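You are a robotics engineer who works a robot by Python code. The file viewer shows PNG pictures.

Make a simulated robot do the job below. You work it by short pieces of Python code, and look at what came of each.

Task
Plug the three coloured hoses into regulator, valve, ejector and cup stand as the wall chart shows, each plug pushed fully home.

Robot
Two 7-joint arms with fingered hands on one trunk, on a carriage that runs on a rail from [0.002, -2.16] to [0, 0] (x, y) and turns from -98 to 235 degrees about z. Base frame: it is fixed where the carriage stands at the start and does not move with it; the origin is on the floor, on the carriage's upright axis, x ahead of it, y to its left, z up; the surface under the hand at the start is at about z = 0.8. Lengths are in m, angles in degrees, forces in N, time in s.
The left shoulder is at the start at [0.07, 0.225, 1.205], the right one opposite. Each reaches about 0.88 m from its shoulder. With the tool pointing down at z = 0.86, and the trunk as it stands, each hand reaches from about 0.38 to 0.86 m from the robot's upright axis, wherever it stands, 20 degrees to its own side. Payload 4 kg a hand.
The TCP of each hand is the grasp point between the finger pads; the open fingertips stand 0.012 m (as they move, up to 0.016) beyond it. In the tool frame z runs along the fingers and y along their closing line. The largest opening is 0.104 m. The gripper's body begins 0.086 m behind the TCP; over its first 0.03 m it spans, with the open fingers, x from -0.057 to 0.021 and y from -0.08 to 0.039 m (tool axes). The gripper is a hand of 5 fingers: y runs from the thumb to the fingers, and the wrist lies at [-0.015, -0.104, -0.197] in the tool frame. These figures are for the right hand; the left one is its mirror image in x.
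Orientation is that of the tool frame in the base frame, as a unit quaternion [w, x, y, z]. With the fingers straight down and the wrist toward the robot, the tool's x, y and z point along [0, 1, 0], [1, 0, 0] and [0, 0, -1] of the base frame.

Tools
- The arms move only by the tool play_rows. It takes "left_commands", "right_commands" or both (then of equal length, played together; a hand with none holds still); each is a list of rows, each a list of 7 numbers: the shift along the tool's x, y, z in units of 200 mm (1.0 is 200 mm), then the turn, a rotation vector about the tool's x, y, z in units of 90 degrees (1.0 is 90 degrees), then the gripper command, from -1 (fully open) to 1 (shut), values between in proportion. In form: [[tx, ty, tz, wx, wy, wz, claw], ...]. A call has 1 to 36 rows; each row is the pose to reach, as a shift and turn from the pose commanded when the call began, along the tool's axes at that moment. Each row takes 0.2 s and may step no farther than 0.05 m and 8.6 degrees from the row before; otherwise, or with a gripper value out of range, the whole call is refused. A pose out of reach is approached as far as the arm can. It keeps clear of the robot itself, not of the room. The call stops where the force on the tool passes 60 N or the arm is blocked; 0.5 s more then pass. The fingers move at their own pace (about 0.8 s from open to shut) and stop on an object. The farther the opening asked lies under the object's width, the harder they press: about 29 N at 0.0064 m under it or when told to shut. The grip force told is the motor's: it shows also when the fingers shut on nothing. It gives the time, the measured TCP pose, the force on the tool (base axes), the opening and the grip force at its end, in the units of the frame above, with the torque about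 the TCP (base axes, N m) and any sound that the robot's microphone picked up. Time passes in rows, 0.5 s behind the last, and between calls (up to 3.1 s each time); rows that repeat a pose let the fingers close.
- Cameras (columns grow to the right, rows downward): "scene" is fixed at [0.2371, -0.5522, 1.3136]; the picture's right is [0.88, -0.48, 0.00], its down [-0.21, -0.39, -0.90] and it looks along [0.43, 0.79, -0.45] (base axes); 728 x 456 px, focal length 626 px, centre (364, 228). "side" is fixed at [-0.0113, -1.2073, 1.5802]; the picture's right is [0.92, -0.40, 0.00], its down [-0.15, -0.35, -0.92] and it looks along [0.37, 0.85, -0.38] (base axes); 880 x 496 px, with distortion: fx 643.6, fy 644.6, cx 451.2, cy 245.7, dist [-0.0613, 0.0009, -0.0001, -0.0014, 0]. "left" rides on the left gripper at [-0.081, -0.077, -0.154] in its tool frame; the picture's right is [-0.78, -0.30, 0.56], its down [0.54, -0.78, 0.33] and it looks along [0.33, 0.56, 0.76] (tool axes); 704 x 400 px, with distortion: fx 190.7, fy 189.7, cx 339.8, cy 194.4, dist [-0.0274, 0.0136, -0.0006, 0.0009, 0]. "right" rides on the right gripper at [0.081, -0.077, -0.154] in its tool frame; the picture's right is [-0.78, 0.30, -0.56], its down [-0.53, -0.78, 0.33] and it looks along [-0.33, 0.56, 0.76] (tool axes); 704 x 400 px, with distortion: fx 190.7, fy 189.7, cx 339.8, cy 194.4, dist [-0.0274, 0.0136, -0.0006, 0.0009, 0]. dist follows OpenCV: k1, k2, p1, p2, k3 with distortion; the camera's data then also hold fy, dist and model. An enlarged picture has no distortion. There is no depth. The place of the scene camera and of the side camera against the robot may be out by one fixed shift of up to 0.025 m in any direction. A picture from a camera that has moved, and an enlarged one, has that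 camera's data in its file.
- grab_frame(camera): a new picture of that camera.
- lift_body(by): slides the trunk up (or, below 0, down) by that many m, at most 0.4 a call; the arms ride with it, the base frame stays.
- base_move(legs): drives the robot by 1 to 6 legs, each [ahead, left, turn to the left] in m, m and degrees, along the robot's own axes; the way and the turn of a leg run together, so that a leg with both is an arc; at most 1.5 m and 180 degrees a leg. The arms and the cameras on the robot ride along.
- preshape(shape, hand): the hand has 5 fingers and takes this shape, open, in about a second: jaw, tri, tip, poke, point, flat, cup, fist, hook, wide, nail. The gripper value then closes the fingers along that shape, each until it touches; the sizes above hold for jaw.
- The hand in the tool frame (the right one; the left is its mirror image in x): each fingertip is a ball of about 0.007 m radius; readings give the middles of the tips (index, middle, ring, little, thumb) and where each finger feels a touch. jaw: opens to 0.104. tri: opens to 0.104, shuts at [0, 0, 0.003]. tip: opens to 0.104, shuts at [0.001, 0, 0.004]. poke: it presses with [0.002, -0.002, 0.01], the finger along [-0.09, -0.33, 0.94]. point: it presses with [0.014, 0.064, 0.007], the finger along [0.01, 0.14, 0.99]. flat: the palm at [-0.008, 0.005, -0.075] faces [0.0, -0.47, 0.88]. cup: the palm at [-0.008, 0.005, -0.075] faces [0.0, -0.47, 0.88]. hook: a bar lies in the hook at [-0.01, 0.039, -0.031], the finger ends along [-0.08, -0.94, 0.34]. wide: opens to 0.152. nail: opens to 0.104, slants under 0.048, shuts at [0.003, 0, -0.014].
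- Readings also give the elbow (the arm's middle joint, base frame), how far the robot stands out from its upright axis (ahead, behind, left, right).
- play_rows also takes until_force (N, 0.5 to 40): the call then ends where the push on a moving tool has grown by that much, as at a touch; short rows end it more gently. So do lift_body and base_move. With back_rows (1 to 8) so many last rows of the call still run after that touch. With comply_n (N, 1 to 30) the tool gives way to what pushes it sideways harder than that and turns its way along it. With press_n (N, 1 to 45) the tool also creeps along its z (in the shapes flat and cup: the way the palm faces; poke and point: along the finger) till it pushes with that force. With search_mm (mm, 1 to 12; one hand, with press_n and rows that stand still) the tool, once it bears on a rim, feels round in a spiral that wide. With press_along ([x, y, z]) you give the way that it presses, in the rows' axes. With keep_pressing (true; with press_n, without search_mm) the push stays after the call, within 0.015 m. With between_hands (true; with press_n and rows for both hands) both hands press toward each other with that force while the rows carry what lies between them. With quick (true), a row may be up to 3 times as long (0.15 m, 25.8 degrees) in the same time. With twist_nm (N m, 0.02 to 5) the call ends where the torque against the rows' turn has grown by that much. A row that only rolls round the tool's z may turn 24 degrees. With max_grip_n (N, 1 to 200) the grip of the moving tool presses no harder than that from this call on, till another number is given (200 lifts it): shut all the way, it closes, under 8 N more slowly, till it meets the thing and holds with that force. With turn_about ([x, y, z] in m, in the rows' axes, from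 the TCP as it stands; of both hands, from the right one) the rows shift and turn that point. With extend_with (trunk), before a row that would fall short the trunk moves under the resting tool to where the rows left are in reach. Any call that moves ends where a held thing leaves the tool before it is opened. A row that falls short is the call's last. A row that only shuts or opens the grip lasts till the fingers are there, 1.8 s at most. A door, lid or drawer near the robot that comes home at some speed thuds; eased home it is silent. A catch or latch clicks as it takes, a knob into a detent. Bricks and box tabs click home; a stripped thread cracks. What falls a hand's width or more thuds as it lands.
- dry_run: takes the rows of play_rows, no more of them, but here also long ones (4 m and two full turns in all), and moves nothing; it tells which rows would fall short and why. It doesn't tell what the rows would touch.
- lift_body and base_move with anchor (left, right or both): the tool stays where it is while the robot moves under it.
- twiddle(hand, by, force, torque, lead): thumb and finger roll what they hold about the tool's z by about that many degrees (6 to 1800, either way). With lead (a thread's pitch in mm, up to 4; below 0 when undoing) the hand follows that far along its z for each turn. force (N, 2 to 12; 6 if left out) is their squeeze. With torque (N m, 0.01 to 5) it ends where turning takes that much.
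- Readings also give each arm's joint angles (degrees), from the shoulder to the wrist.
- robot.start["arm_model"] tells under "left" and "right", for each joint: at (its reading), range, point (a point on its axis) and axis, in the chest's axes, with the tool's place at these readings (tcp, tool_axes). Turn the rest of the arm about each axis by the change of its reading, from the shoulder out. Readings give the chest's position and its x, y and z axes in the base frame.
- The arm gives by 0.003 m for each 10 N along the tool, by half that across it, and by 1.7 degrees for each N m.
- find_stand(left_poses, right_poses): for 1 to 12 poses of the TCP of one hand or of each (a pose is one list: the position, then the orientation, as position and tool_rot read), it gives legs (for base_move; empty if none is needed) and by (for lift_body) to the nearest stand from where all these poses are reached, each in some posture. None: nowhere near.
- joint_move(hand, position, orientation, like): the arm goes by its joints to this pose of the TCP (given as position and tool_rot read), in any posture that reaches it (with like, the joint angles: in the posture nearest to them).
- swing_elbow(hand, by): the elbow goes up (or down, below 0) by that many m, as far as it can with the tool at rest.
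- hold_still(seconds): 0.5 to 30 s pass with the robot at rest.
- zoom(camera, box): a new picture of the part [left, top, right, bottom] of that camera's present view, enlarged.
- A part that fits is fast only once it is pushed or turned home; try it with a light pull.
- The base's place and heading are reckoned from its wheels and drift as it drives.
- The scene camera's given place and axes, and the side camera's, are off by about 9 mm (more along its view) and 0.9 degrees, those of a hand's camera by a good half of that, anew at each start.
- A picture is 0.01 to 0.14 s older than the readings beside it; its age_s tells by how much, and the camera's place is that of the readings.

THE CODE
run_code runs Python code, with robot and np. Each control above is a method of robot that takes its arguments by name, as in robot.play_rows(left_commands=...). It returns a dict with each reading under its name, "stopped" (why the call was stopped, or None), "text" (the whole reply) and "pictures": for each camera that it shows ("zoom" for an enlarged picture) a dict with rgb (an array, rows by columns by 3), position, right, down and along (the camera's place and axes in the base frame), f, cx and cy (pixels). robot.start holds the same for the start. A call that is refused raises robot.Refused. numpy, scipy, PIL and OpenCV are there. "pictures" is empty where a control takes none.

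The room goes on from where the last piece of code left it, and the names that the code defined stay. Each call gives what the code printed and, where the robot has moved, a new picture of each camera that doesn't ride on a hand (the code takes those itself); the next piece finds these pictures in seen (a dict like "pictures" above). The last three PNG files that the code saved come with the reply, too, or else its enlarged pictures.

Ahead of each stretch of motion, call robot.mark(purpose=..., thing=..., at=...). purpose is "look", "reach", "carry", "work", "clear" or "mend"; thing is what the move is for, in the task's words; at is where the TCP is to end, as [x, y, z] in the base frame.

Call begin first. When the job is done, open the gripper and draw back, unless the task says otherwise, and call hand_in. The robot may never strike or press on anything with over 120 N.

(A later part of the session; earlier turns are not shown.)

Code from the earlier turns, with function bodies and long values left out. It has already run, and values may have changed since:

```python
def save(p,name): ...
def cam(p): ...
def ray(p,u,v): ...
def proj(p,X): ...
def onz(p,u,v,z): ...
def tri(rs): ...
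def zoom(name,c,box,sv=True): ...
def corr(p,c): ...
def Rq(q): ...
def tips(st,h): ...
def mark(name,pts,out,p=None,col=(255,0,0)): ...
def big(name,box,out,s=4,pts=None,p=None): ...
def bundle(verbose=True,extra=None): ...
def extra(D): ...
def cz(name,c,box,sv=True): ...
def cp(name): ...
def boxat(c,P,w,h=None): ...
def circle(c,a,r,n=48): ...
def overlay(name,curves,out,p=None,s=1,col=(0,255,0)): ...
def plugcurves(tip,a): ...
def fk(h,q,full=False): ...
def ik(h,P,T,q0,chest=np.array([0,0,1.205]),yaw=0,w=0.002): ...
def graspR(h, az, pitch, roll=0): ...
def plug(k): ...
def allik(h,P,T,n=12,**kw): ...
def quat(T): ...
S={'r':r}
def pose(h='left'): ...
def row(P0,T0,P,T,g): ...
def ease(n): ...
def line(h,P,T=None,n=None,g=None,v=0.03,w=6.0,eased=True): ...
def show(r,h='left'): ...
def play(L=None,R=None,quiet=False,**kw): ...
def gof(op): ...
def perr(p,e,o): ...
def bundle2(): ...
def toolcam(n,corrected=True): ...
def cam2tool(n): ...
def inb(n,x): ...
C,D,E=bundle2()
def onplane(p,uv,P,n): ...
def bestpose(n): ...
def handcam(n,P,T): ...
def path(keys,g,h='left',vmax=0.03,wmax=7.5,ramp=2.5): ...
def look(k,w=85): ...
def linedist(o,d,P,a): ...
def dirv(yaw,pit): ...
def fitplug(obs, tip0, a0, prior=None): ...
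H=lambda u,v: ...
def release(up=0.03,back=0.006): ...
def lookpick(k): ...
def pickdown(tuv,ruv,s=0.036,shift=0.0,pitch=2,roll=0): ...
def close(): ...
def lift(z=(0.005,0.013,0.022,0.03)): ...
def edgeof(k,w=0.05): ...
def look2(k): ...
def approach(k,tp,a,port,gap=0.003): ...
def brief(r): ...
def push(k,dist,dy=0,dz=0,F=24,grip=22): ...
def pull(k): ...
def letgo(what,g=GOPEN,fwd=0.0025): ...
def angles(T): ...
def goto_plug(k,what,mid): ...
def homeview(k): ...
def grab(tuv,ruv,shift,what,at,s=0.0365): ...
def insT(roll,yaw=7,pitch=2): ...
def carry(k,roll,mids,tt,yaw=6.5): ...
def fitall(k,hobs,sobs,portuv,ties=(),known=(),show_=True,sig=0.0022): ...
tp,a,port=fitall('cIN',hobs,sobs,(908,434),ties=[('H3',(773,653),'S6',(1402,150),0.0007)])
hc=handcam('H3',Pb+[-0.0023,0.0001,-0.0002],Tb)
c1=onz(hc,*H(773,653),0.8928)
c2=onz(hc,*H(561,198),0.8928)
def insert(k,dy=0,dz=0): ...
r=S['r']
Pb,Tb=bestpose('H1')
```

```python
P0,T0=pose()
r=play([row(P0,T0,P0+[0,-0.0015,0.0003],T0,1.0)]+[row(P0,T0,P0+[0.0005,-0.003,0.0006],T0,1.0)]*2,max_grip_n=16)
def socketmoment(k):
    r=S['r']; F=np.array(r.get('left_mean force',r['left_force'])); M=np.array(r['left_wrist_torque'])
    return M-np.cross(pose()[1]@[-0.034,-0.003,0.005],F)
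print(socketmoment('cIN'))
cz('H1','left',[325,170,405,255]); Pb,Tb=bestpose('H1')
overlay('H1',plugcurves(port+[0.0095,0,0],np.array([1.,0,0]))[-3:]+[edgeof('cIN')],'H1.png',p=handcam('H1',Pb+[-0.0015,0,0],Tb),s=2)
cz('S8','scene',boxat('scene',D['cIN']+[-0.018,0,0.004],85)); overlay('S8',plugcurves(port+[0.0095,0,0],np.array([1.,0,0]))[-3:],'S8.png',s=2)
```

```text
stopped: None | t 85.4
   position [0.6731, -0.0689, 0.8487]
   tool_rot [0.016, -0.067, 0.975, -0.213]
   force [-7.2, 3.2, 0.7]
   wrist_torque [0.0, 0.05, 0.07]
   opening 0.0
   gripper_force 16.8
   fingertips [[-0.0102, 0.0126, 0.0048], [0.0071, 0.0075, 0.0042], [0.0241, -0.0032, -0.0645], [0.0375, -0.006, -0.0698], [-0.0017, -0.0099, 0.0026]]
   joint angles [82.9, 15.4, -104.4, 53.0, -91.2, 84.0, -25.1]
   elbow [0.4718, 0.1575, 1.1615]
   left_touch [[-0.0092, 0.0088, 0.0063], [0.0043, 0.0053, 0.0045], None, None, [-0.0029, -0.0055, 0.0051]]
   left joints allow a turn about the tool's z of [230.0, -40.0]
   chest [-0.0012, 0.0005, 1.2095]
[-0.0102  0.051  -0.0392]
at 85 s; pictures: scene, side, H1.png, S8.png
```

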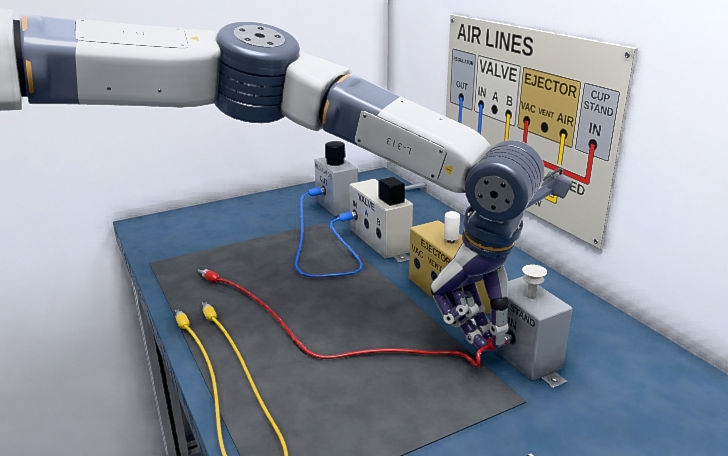

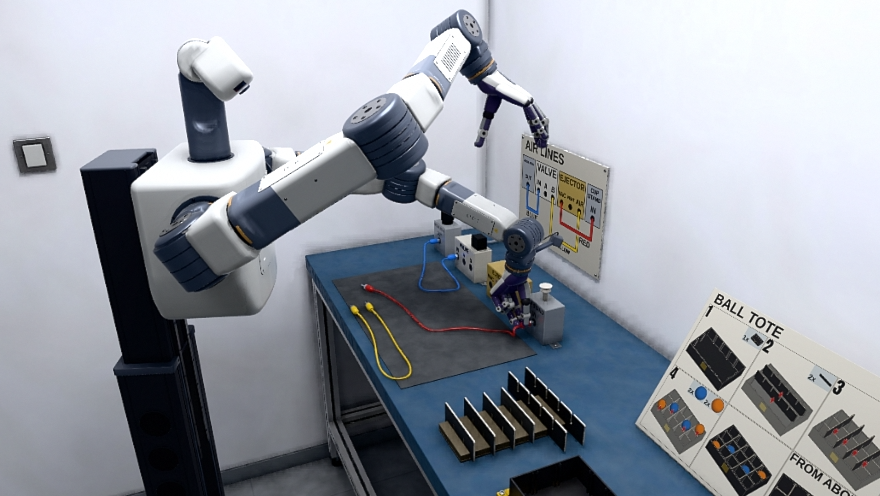

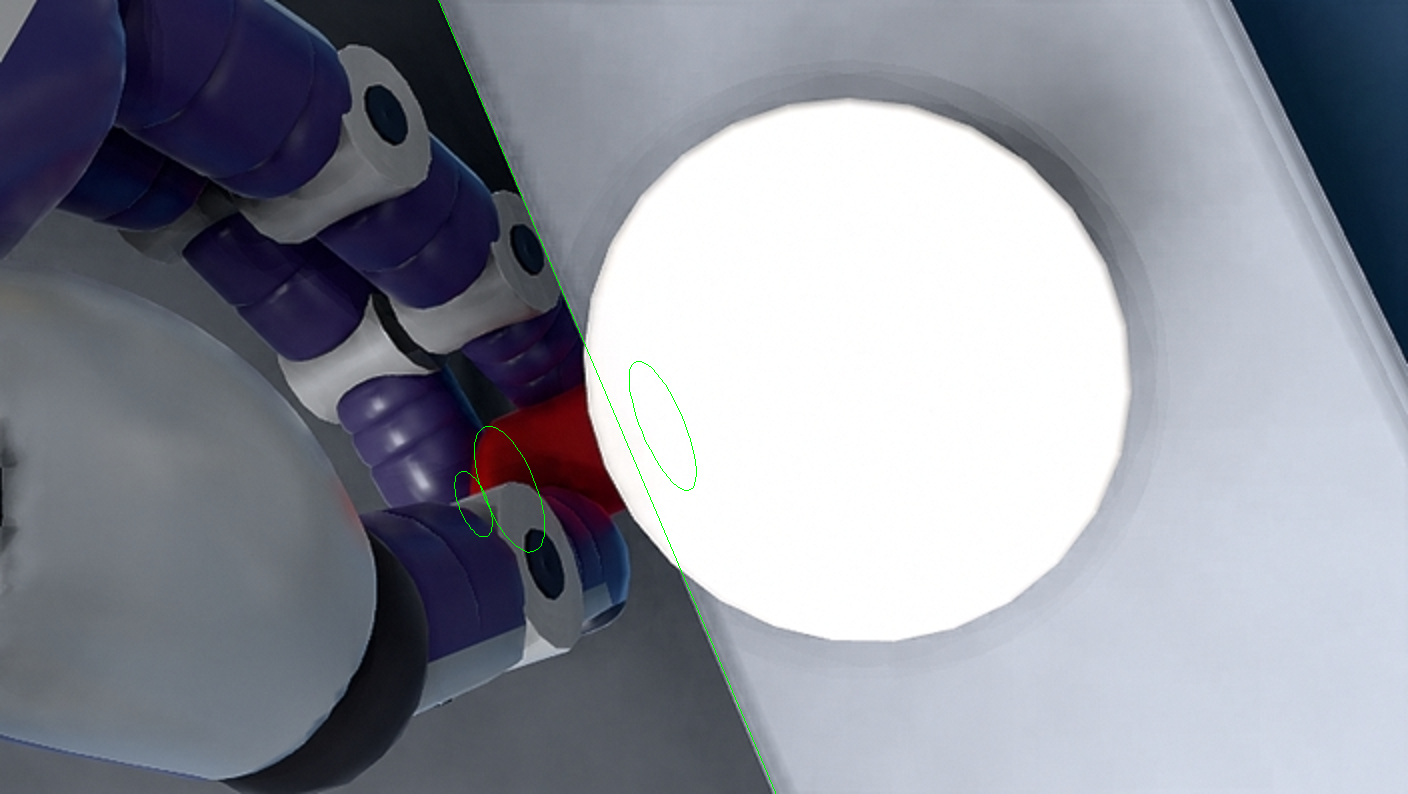

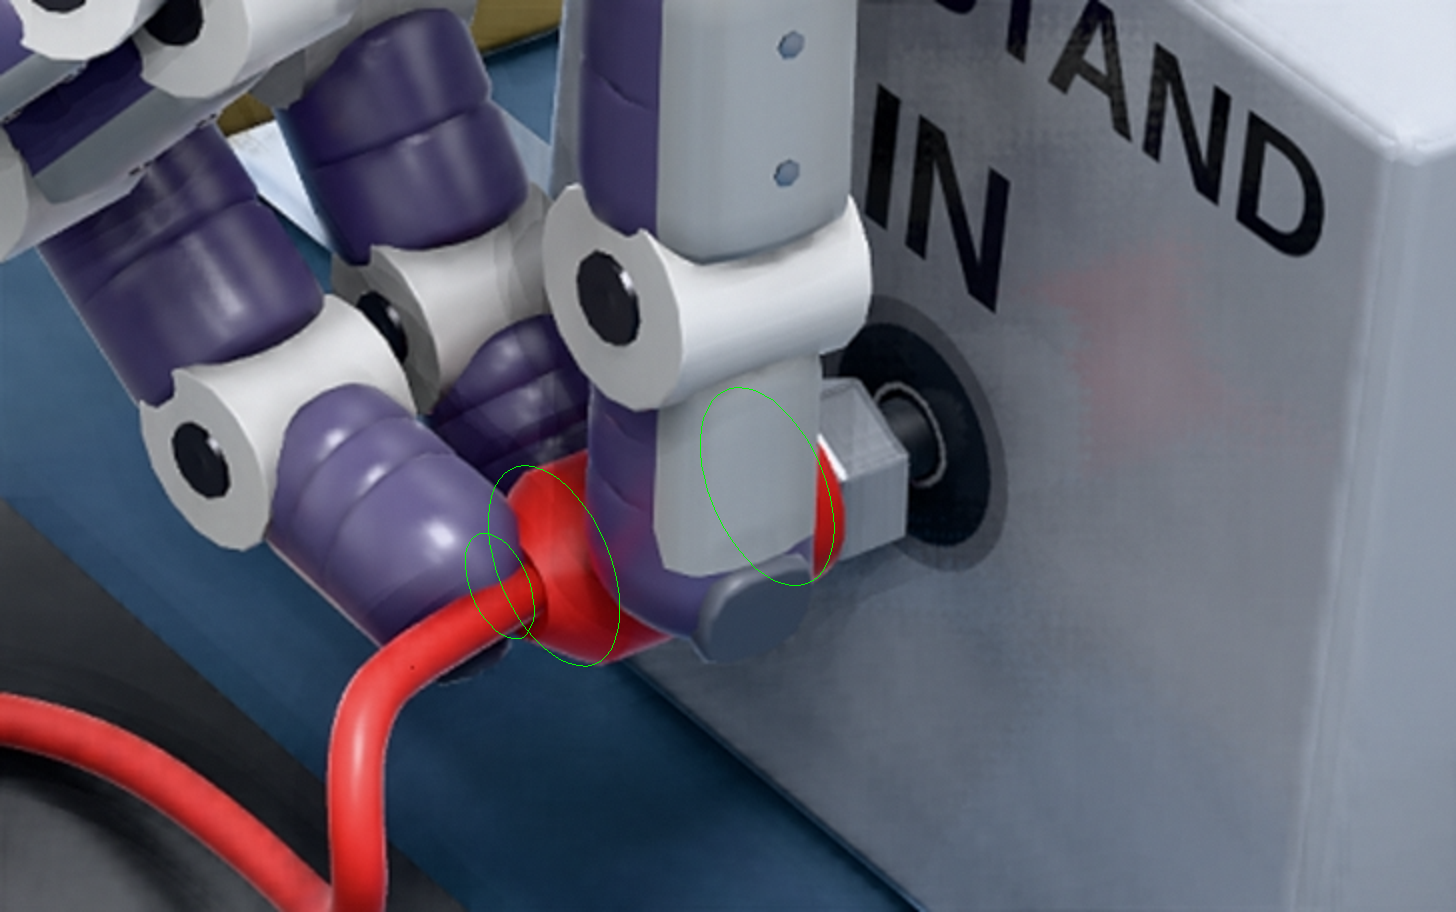

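```python
ok,r=push('cIN',0.02,dy=0.0003,F=21,grip=19); print(r['left_fingertips'],r['left_wrist_torque'],socketmoment('cIN'))
if ok: pull('cIN')
```

```text
stopped: stopped in row 9 (left hand): the force on the tool changed by as much as was asked; the commanded pose now lies on the row's line, as far along as the tool got | pos [0.6773, -0.0681, 0.8476] F [-6.3, 2.6, 1.2] grip 18.6 heard snap touch [[-0.0122, 0.0074, 0.006], [0.0042, 0.0056, 0.006], None, None, [-0.0032, -0.0049, 0.0049]]
[[-0.013, 0.0127, 0.0057], [0.0079, 0.0077, 0.0046], [0.0241, -0.0032, -0.0645], [0.0375, -0.006, -0.0698], [-0.0017, -0.0099, 0.0026]] [0.02, 0.06, 0.16] [0.0106 0.0786 0.0702]
stopped: None | pos [0.6772, -0.068, 0.8483] F [4.6, 1.2, 0.3] grip 19.2 heard None touch [[-0.0136, 0.009, 0.0072], [0.0027, 0.0061, 0.0056], None, None, [-0.0026, -0.0048, 0.0051]]
at 89 s; pictures: scene, side, S8.png, S6.png
```

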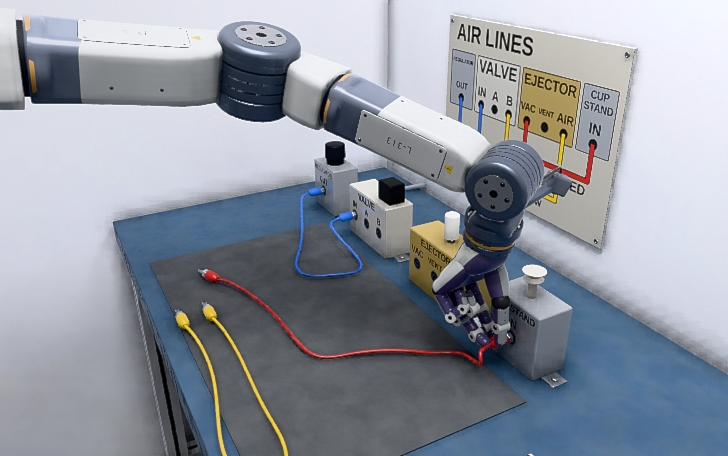

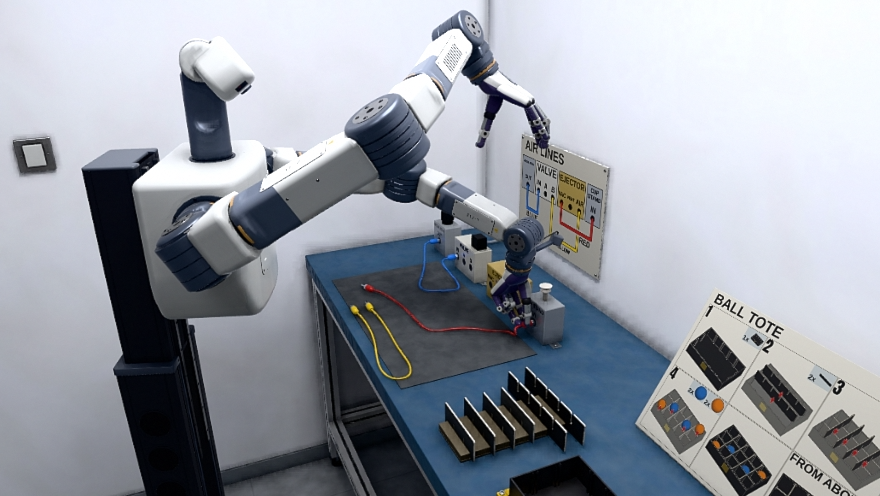

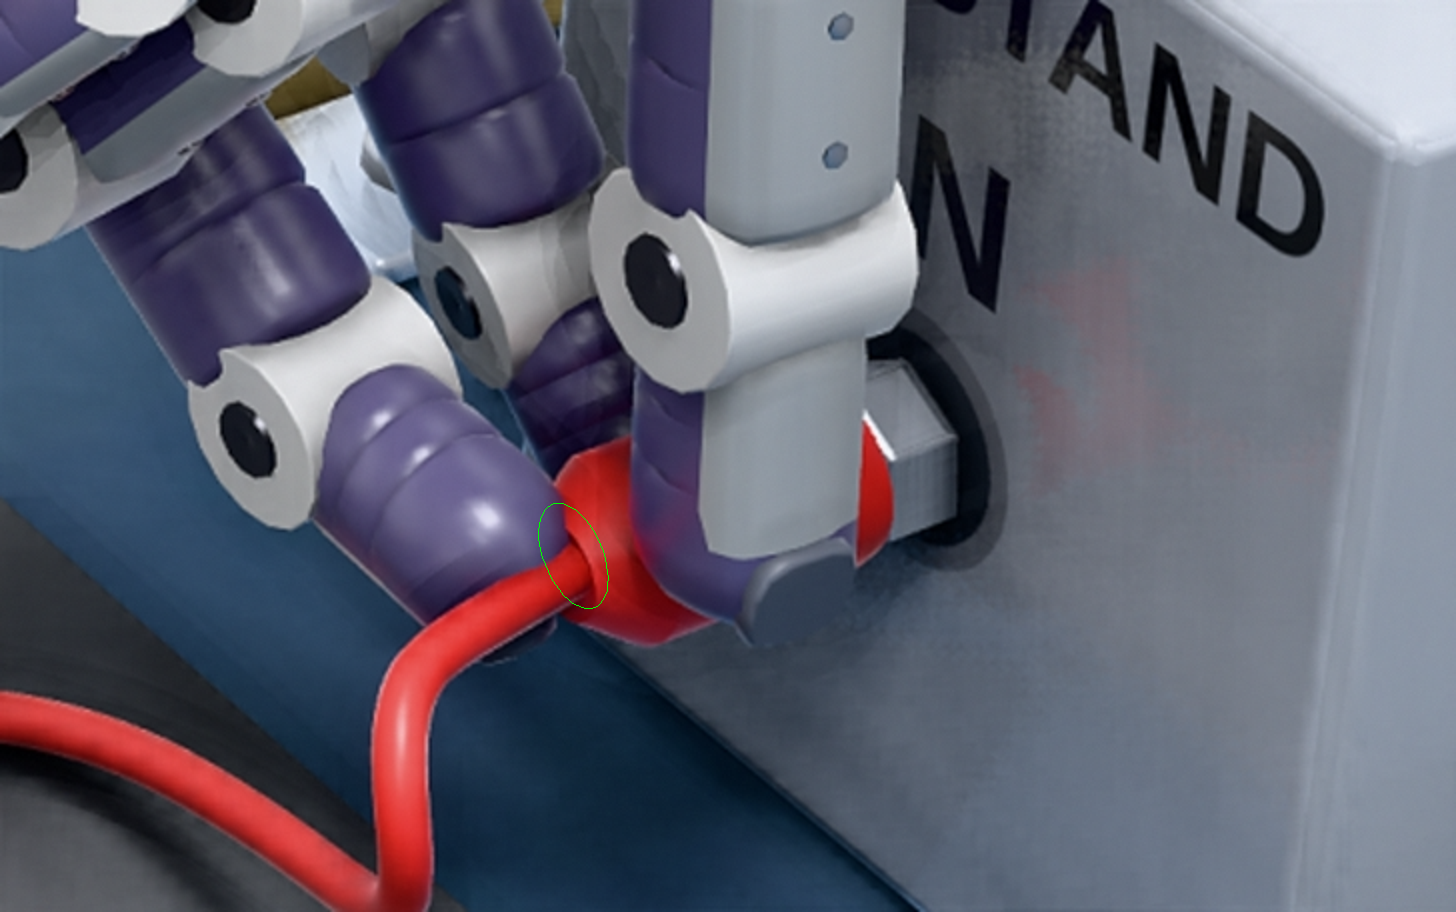

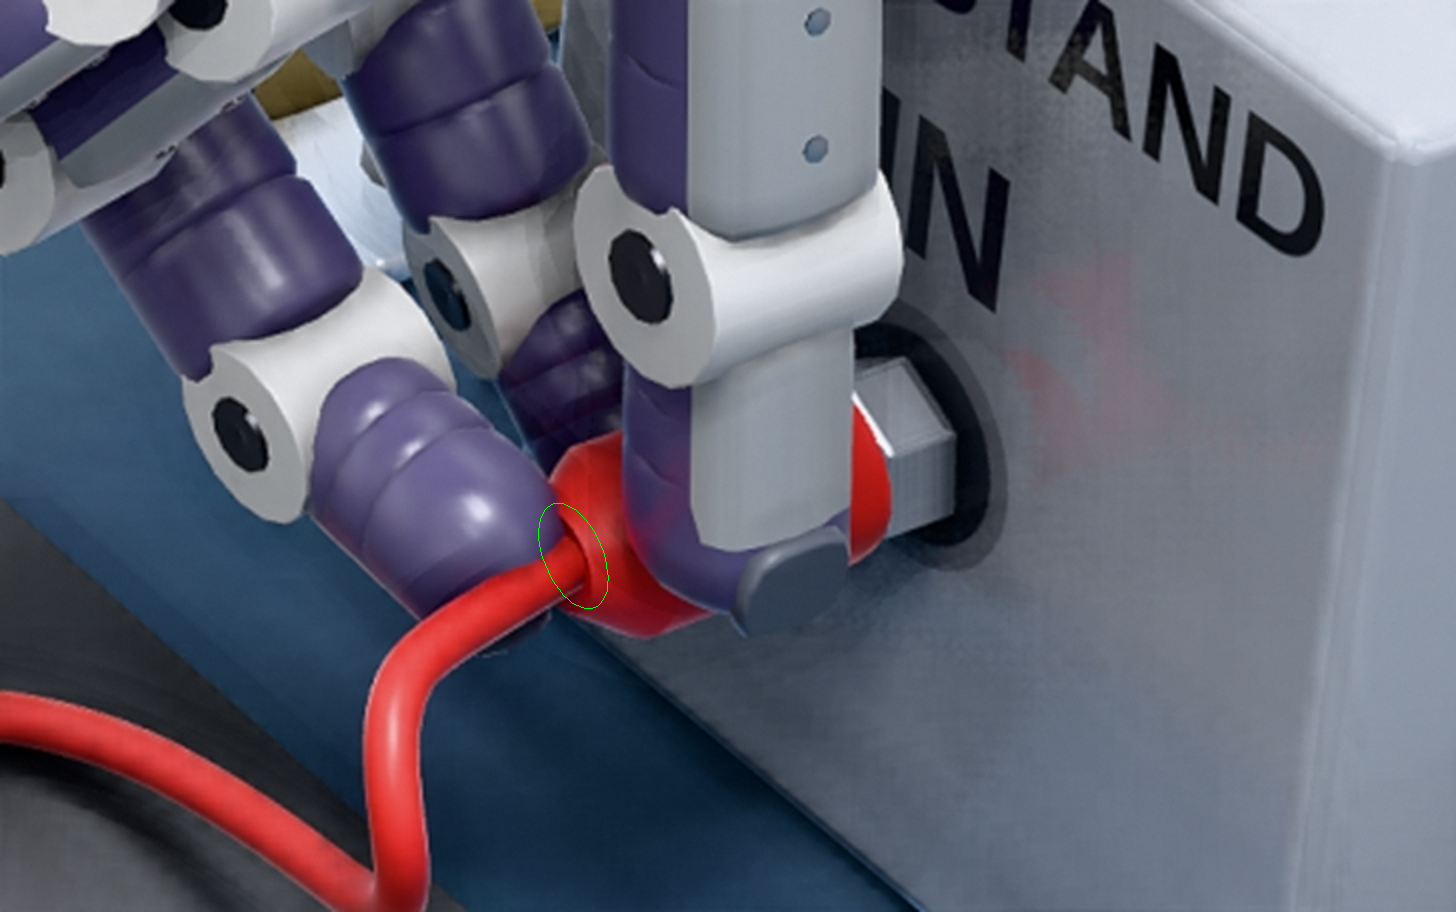

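```python
cz('S7','scene',boxat('scene',(D['r2t']+D['r2r'])/2,90)); overlay('S7',plugcurves(*plug('r2')[:2]),'S7.png')
letgo('red hose plug in cup stand IN')
goto_plug('r2','second red hose plug',[0.555,0.12,0.89]); homeview('cIN')
```

```text
None 0.0228 [0.2, -0.4, -0.2] None
18 every row is in reach
stopped: None | t 94.4
   position [0.4233, 0.3257, 0.833]
   tool_rot [-0.007, 0.828, -0.56, -0.018]
   force [0.0, 0.0, -0.6]
   wrist_torque [0.03, -0.01, 0.01]
   opening 0.0222
   gripper_force 0.1
   fingertips [[-0.0101, 0.0179, 0.0039], [0.0088, 0.0182, 0.0039], [0.0247, -0.007, -0.0562], [0.0369, -0.0075, -0.0617], [-0.0002, -0.0193, 0.0038]]
   joint angles [77.2, 82.6, -108.3, 98.8, -66.8, 84.1, 49.1]
   elbow [0.2955, 0.4921, 1.1919]
   left joints allow a turn about the tool's z of [160.0, -110.0]
   chest [0.0003, -0.001, 1.211]
[0.4235 0.3269 0.831 ]
best [0.4229 0.3264 0.8332]
at 94 s; pictures: scene, side, S7.png, H1.png, S6.png
```

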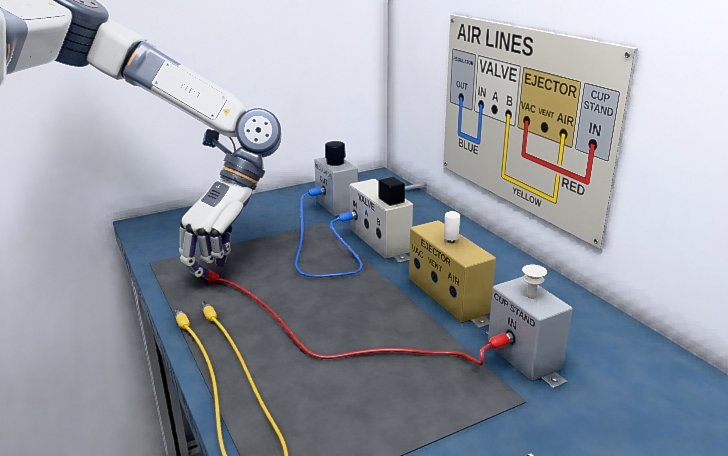

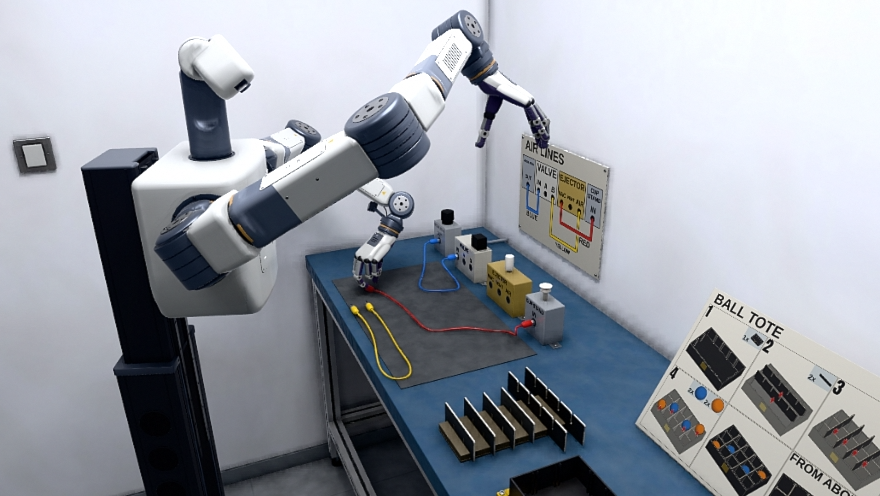

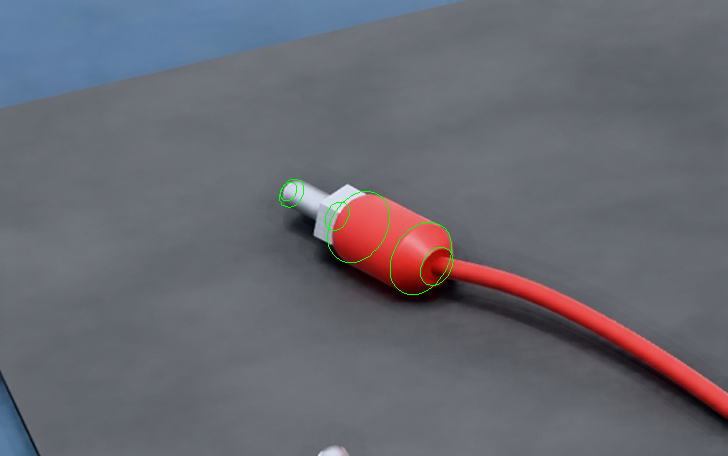

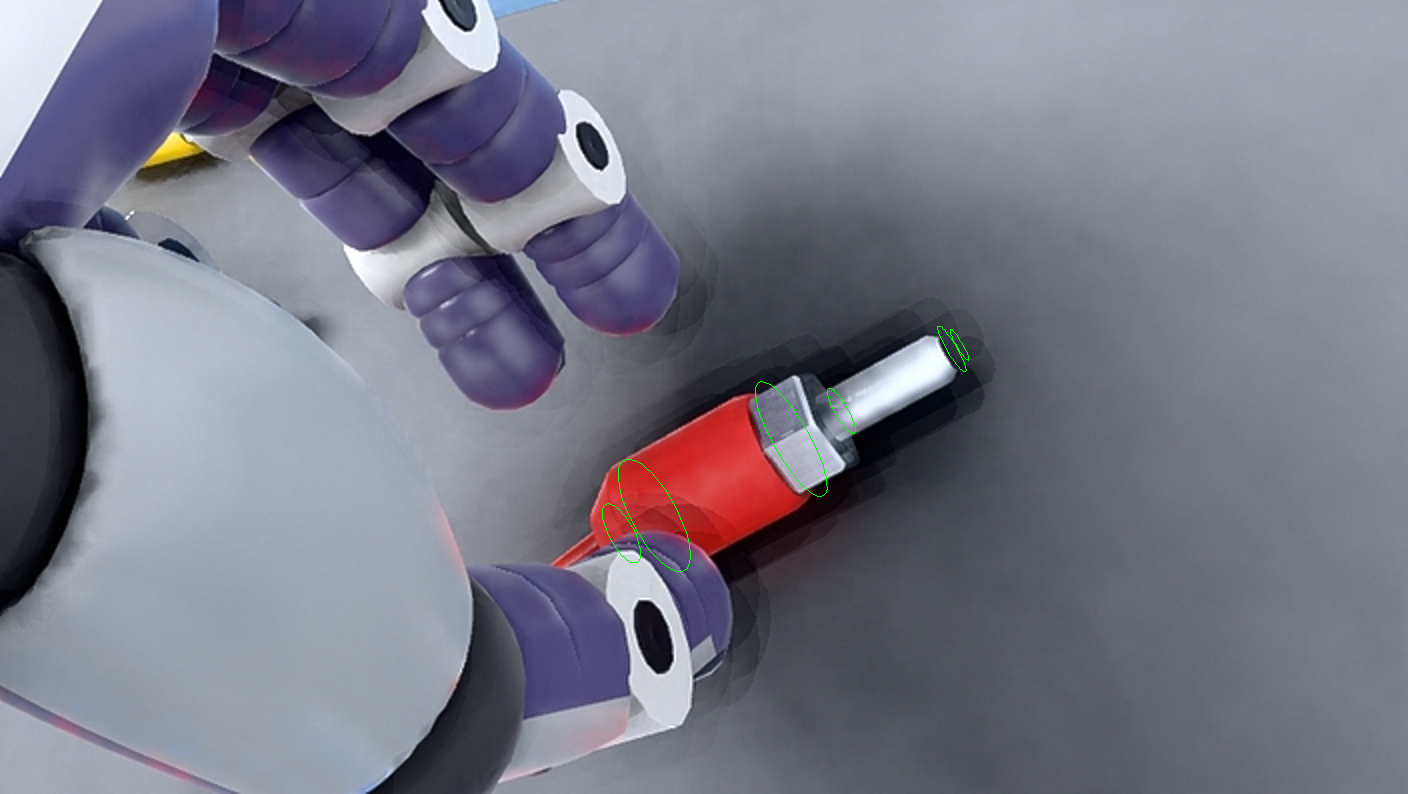

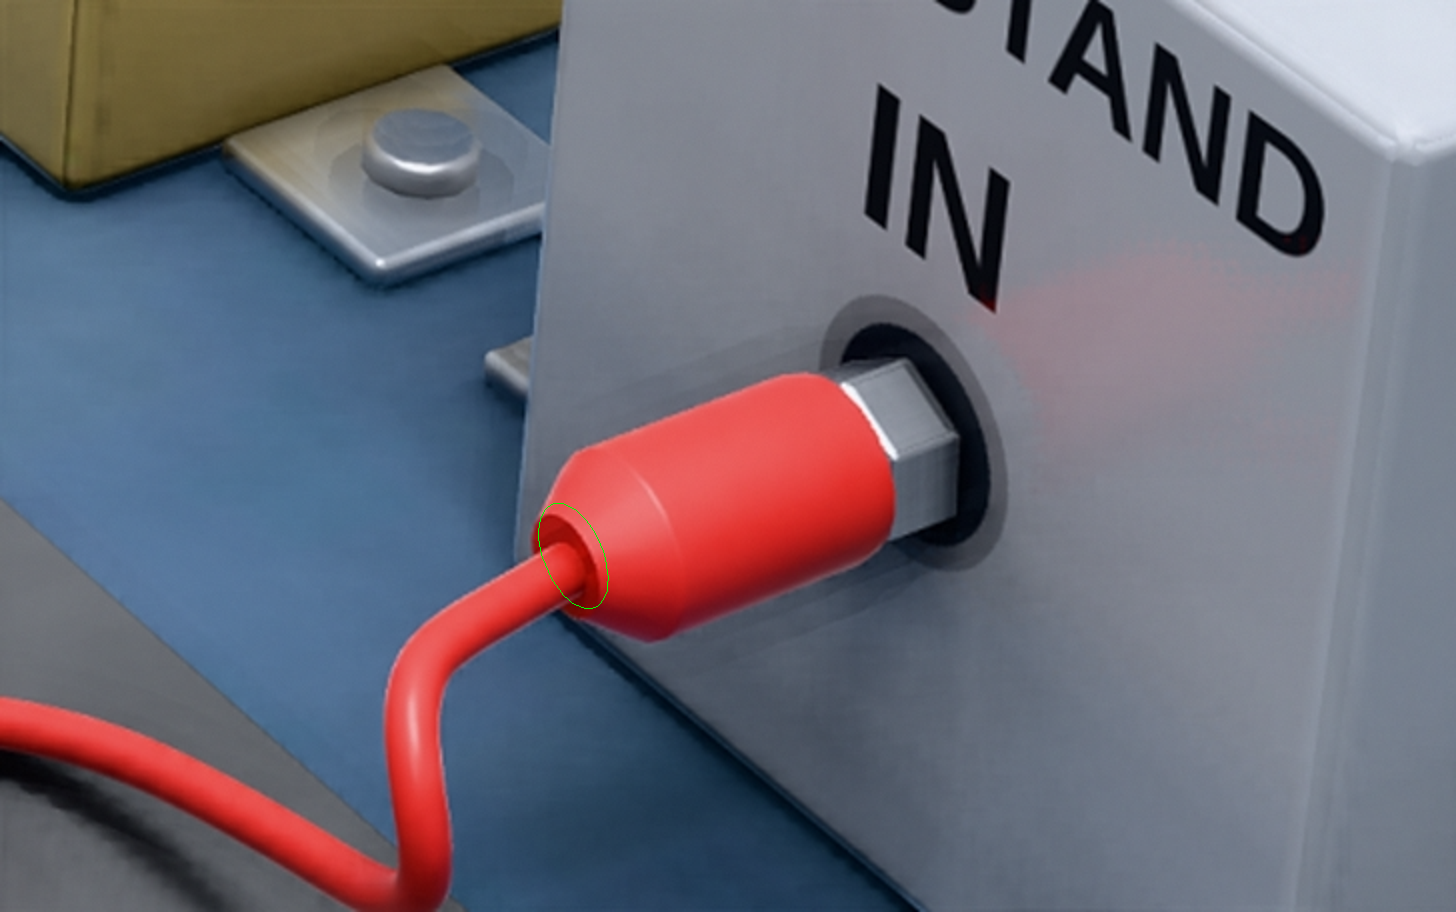

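```python
az=grab((949,354),(607,543),0.0005,'second red plug to ejector VAC',[0.653,0.153,0.847])
```

```text
len 0.048678301310582664 tip [0.411  0.3595 0.8091] az 111.58103424112247 delta [ 0.002  -0.0006 -0.0241]
stopped: stopped in row 8 (left hand): the force on the tool changed by as much as was asked; the commanded pose now lies on the row's line, as far along as the tool got | t 96.7
   position [0.4233, 0.3256, 0.8148]
   tool_rot [-0.011, 0.828, -0.561, -0.013]
   force [0.3, -0.2, 0.2]
   wrist_torque [-0.03, 0.01, -0.01]
   opening 0.0211
   gripper_force 0.0
   fingertips [[-0.0101, 0.0179, 0.0039], [0.0083, 0.017, 0.0039], [0.0247, -0.007, -0.0562], [0.0369, -0.0075, -0.0617], [0.0001, -0.0198, 0.0026]]
   joint angles [75.1, 81.1, -108.9, 97.5, -67.3, 81.1, 48.2]
   elbow [0.3042, 0.4862, 1.1878]
   left_touch [None, [0.0134, 0.0164, 0.0119], None, None, None]
   left joints allow a turn about the tool's z of [160.0, -100.0]
   stopped in row 8 (left hand) the force on the tool changed by as much as was asked; the commanded pose now lies on the row's line, as far along as the tool got
   chest [0.0, -0.001, 1.211]
stopped: None | t 98.5
   position [0.4236, 0.323, 0.8136]
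   tool_rot [-0.01, 0.828, -0.56, -0.014]
   force [-1.2, -1.5, 4.1]
   wrist_torque [-0.01, 0.06, 0.0]
   opening 0.0104
   gripper_force 9.9
   fingertips [[-0.0103, 0.012, 0.0034], [0.0094, 0.0109, 0.0036], [0.0251, -0.007, -0.0628], [0.0357, -0.0071, -0.0685], [0.0001, -0.011, 0.002]]
   joint angles [74.9, 80.9, -108.9, 97.3, -67.2, 81.0, 48.2]
   elbow [0.3059, 0.4861, 1.1885]
   left_mean force [-0.96, -0.65, 3.96]
   left_touch [[-0.008, 0.0115, 0.0074], [0.0075, 0.0077, 0.0025], None, None, [-0.0006, -0.0052, 0.0038]]
   right_mean force [-0.01, 0.1, -0.06]
   left joints allow a turn about the tool's z of [160.0, -100.0]
   chest [-0.0012, -0.001, 1.212]
stopped: None | t 99.7
   position [0.4224, 0.3247, 0.8417]
   tool_rot [-0.011, 0.828, -0.561, -0.013]
   force [-0.2, 1.5, 0.1]
   wrist_torque [0.01, -0.02, -0.03]
   opening 0.0098
   gripper_force 6.3
   fingertips [[-0.0086, 0.0124, 0.0039], [0.0094, 0.0109, 0.0036], [0.0251, -0.0049, -0.0662], [0.0366, -0.0057, -0.0712], [0.0011, -0.0119, 0.003]]
   joint angles [77.2, 83.6, -106.6, 100.2, -67.4, 85.0, 50.1]
   elbow [0.2879, 0.4941, 1.191]
   left_touch [[-0.0082, 0.0074, 0.0042], [0.008, 0.0083, 0.0036], None, None, [-0.0002, -0.0059, 0.0033]]
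   left joints allow a turn about the tool's z of [160.0, -110.0]
   chest [-0.0007, -0.0005, 1.2119]
at 100 s; pictures: scene, side, H2.png
```

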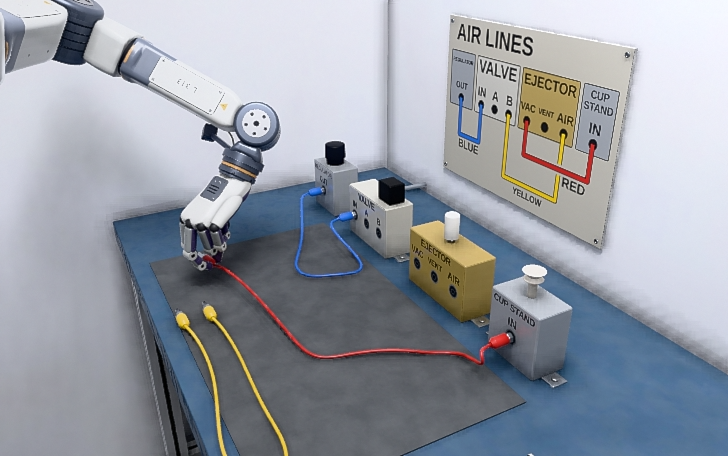

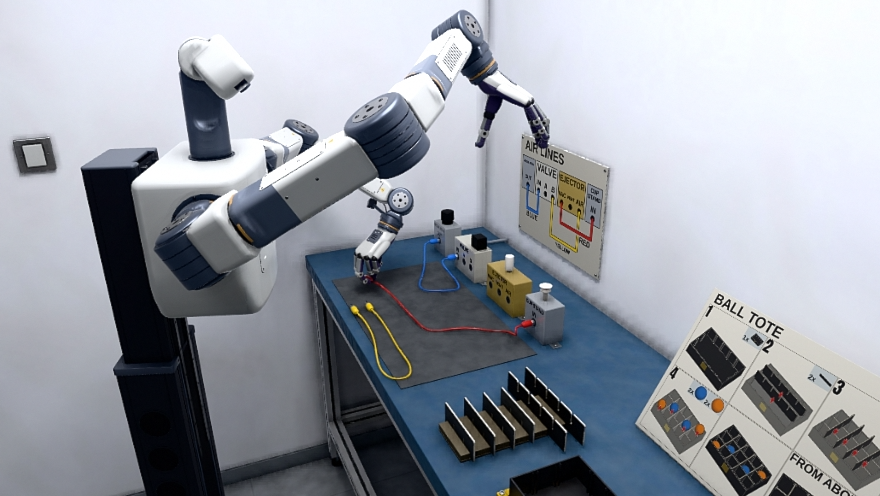

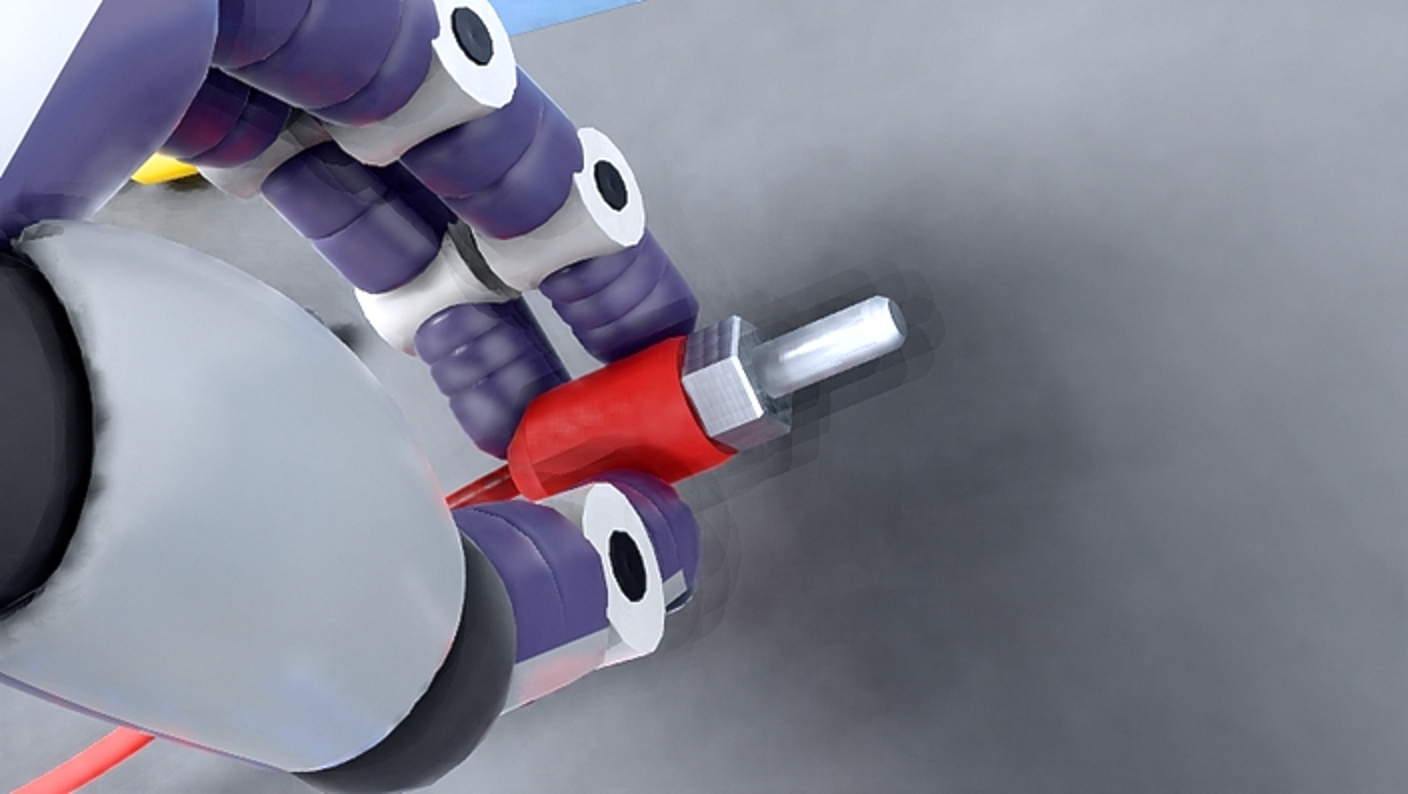

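```python
carry('VAC',-15,[(0.45,[0.54,0.245,0.868],0.48),(0.84,[0.632,0.162,0.853],0.9)],np.array([-0.036,-0.0025,0.0055]),yaw=4.5)
cz('S9','scene',[395,205,535,330]); overlay('S9',[],'S9.png',s=2)
```

```text
17 every row is in reach
stopped: None | t 103.5
   position [0.6558, 0.1531, 0.8442]
   tool_rot [0.011, -0.041, 0.991, -0.129]
   force [0.1, -1.1, 0.1]
   wrist_torque [-0.02, 0.04, -0.01]
   opening 0.0098
   gripper_force 6.9
   fingertips [[-0.0086, 0.0124, 0.0039], [0.0094, 0.0109, 0.0036], [0.0251, -0.0049, -0.0662], [0.0366, -0.0057, -0.0712], [0.0011, -0.0119, 0.003]]
   joint angles [84.3, 44.5, -107.1, 78.9, -102.1, 87.4, -29.7]
   elbow [0.446, 0.3267, 1.1805]
   left_touch [[-0.0081, 0.0067, 0.0038], [0.0087, 0.0081, 0.0043], None, None, [0.0002, -0.006, 0.003]]
   left joints allow a turn about the tool's z of [130.0, -220.0]
   chest [0.001, 0.0009, 1.2102]
[0.6546 0.1536 0.8456]
best [0.656  0.1539 0.8451]
at 104 s; pictures: scene, side, S6.png, H3.png, S9.png
```

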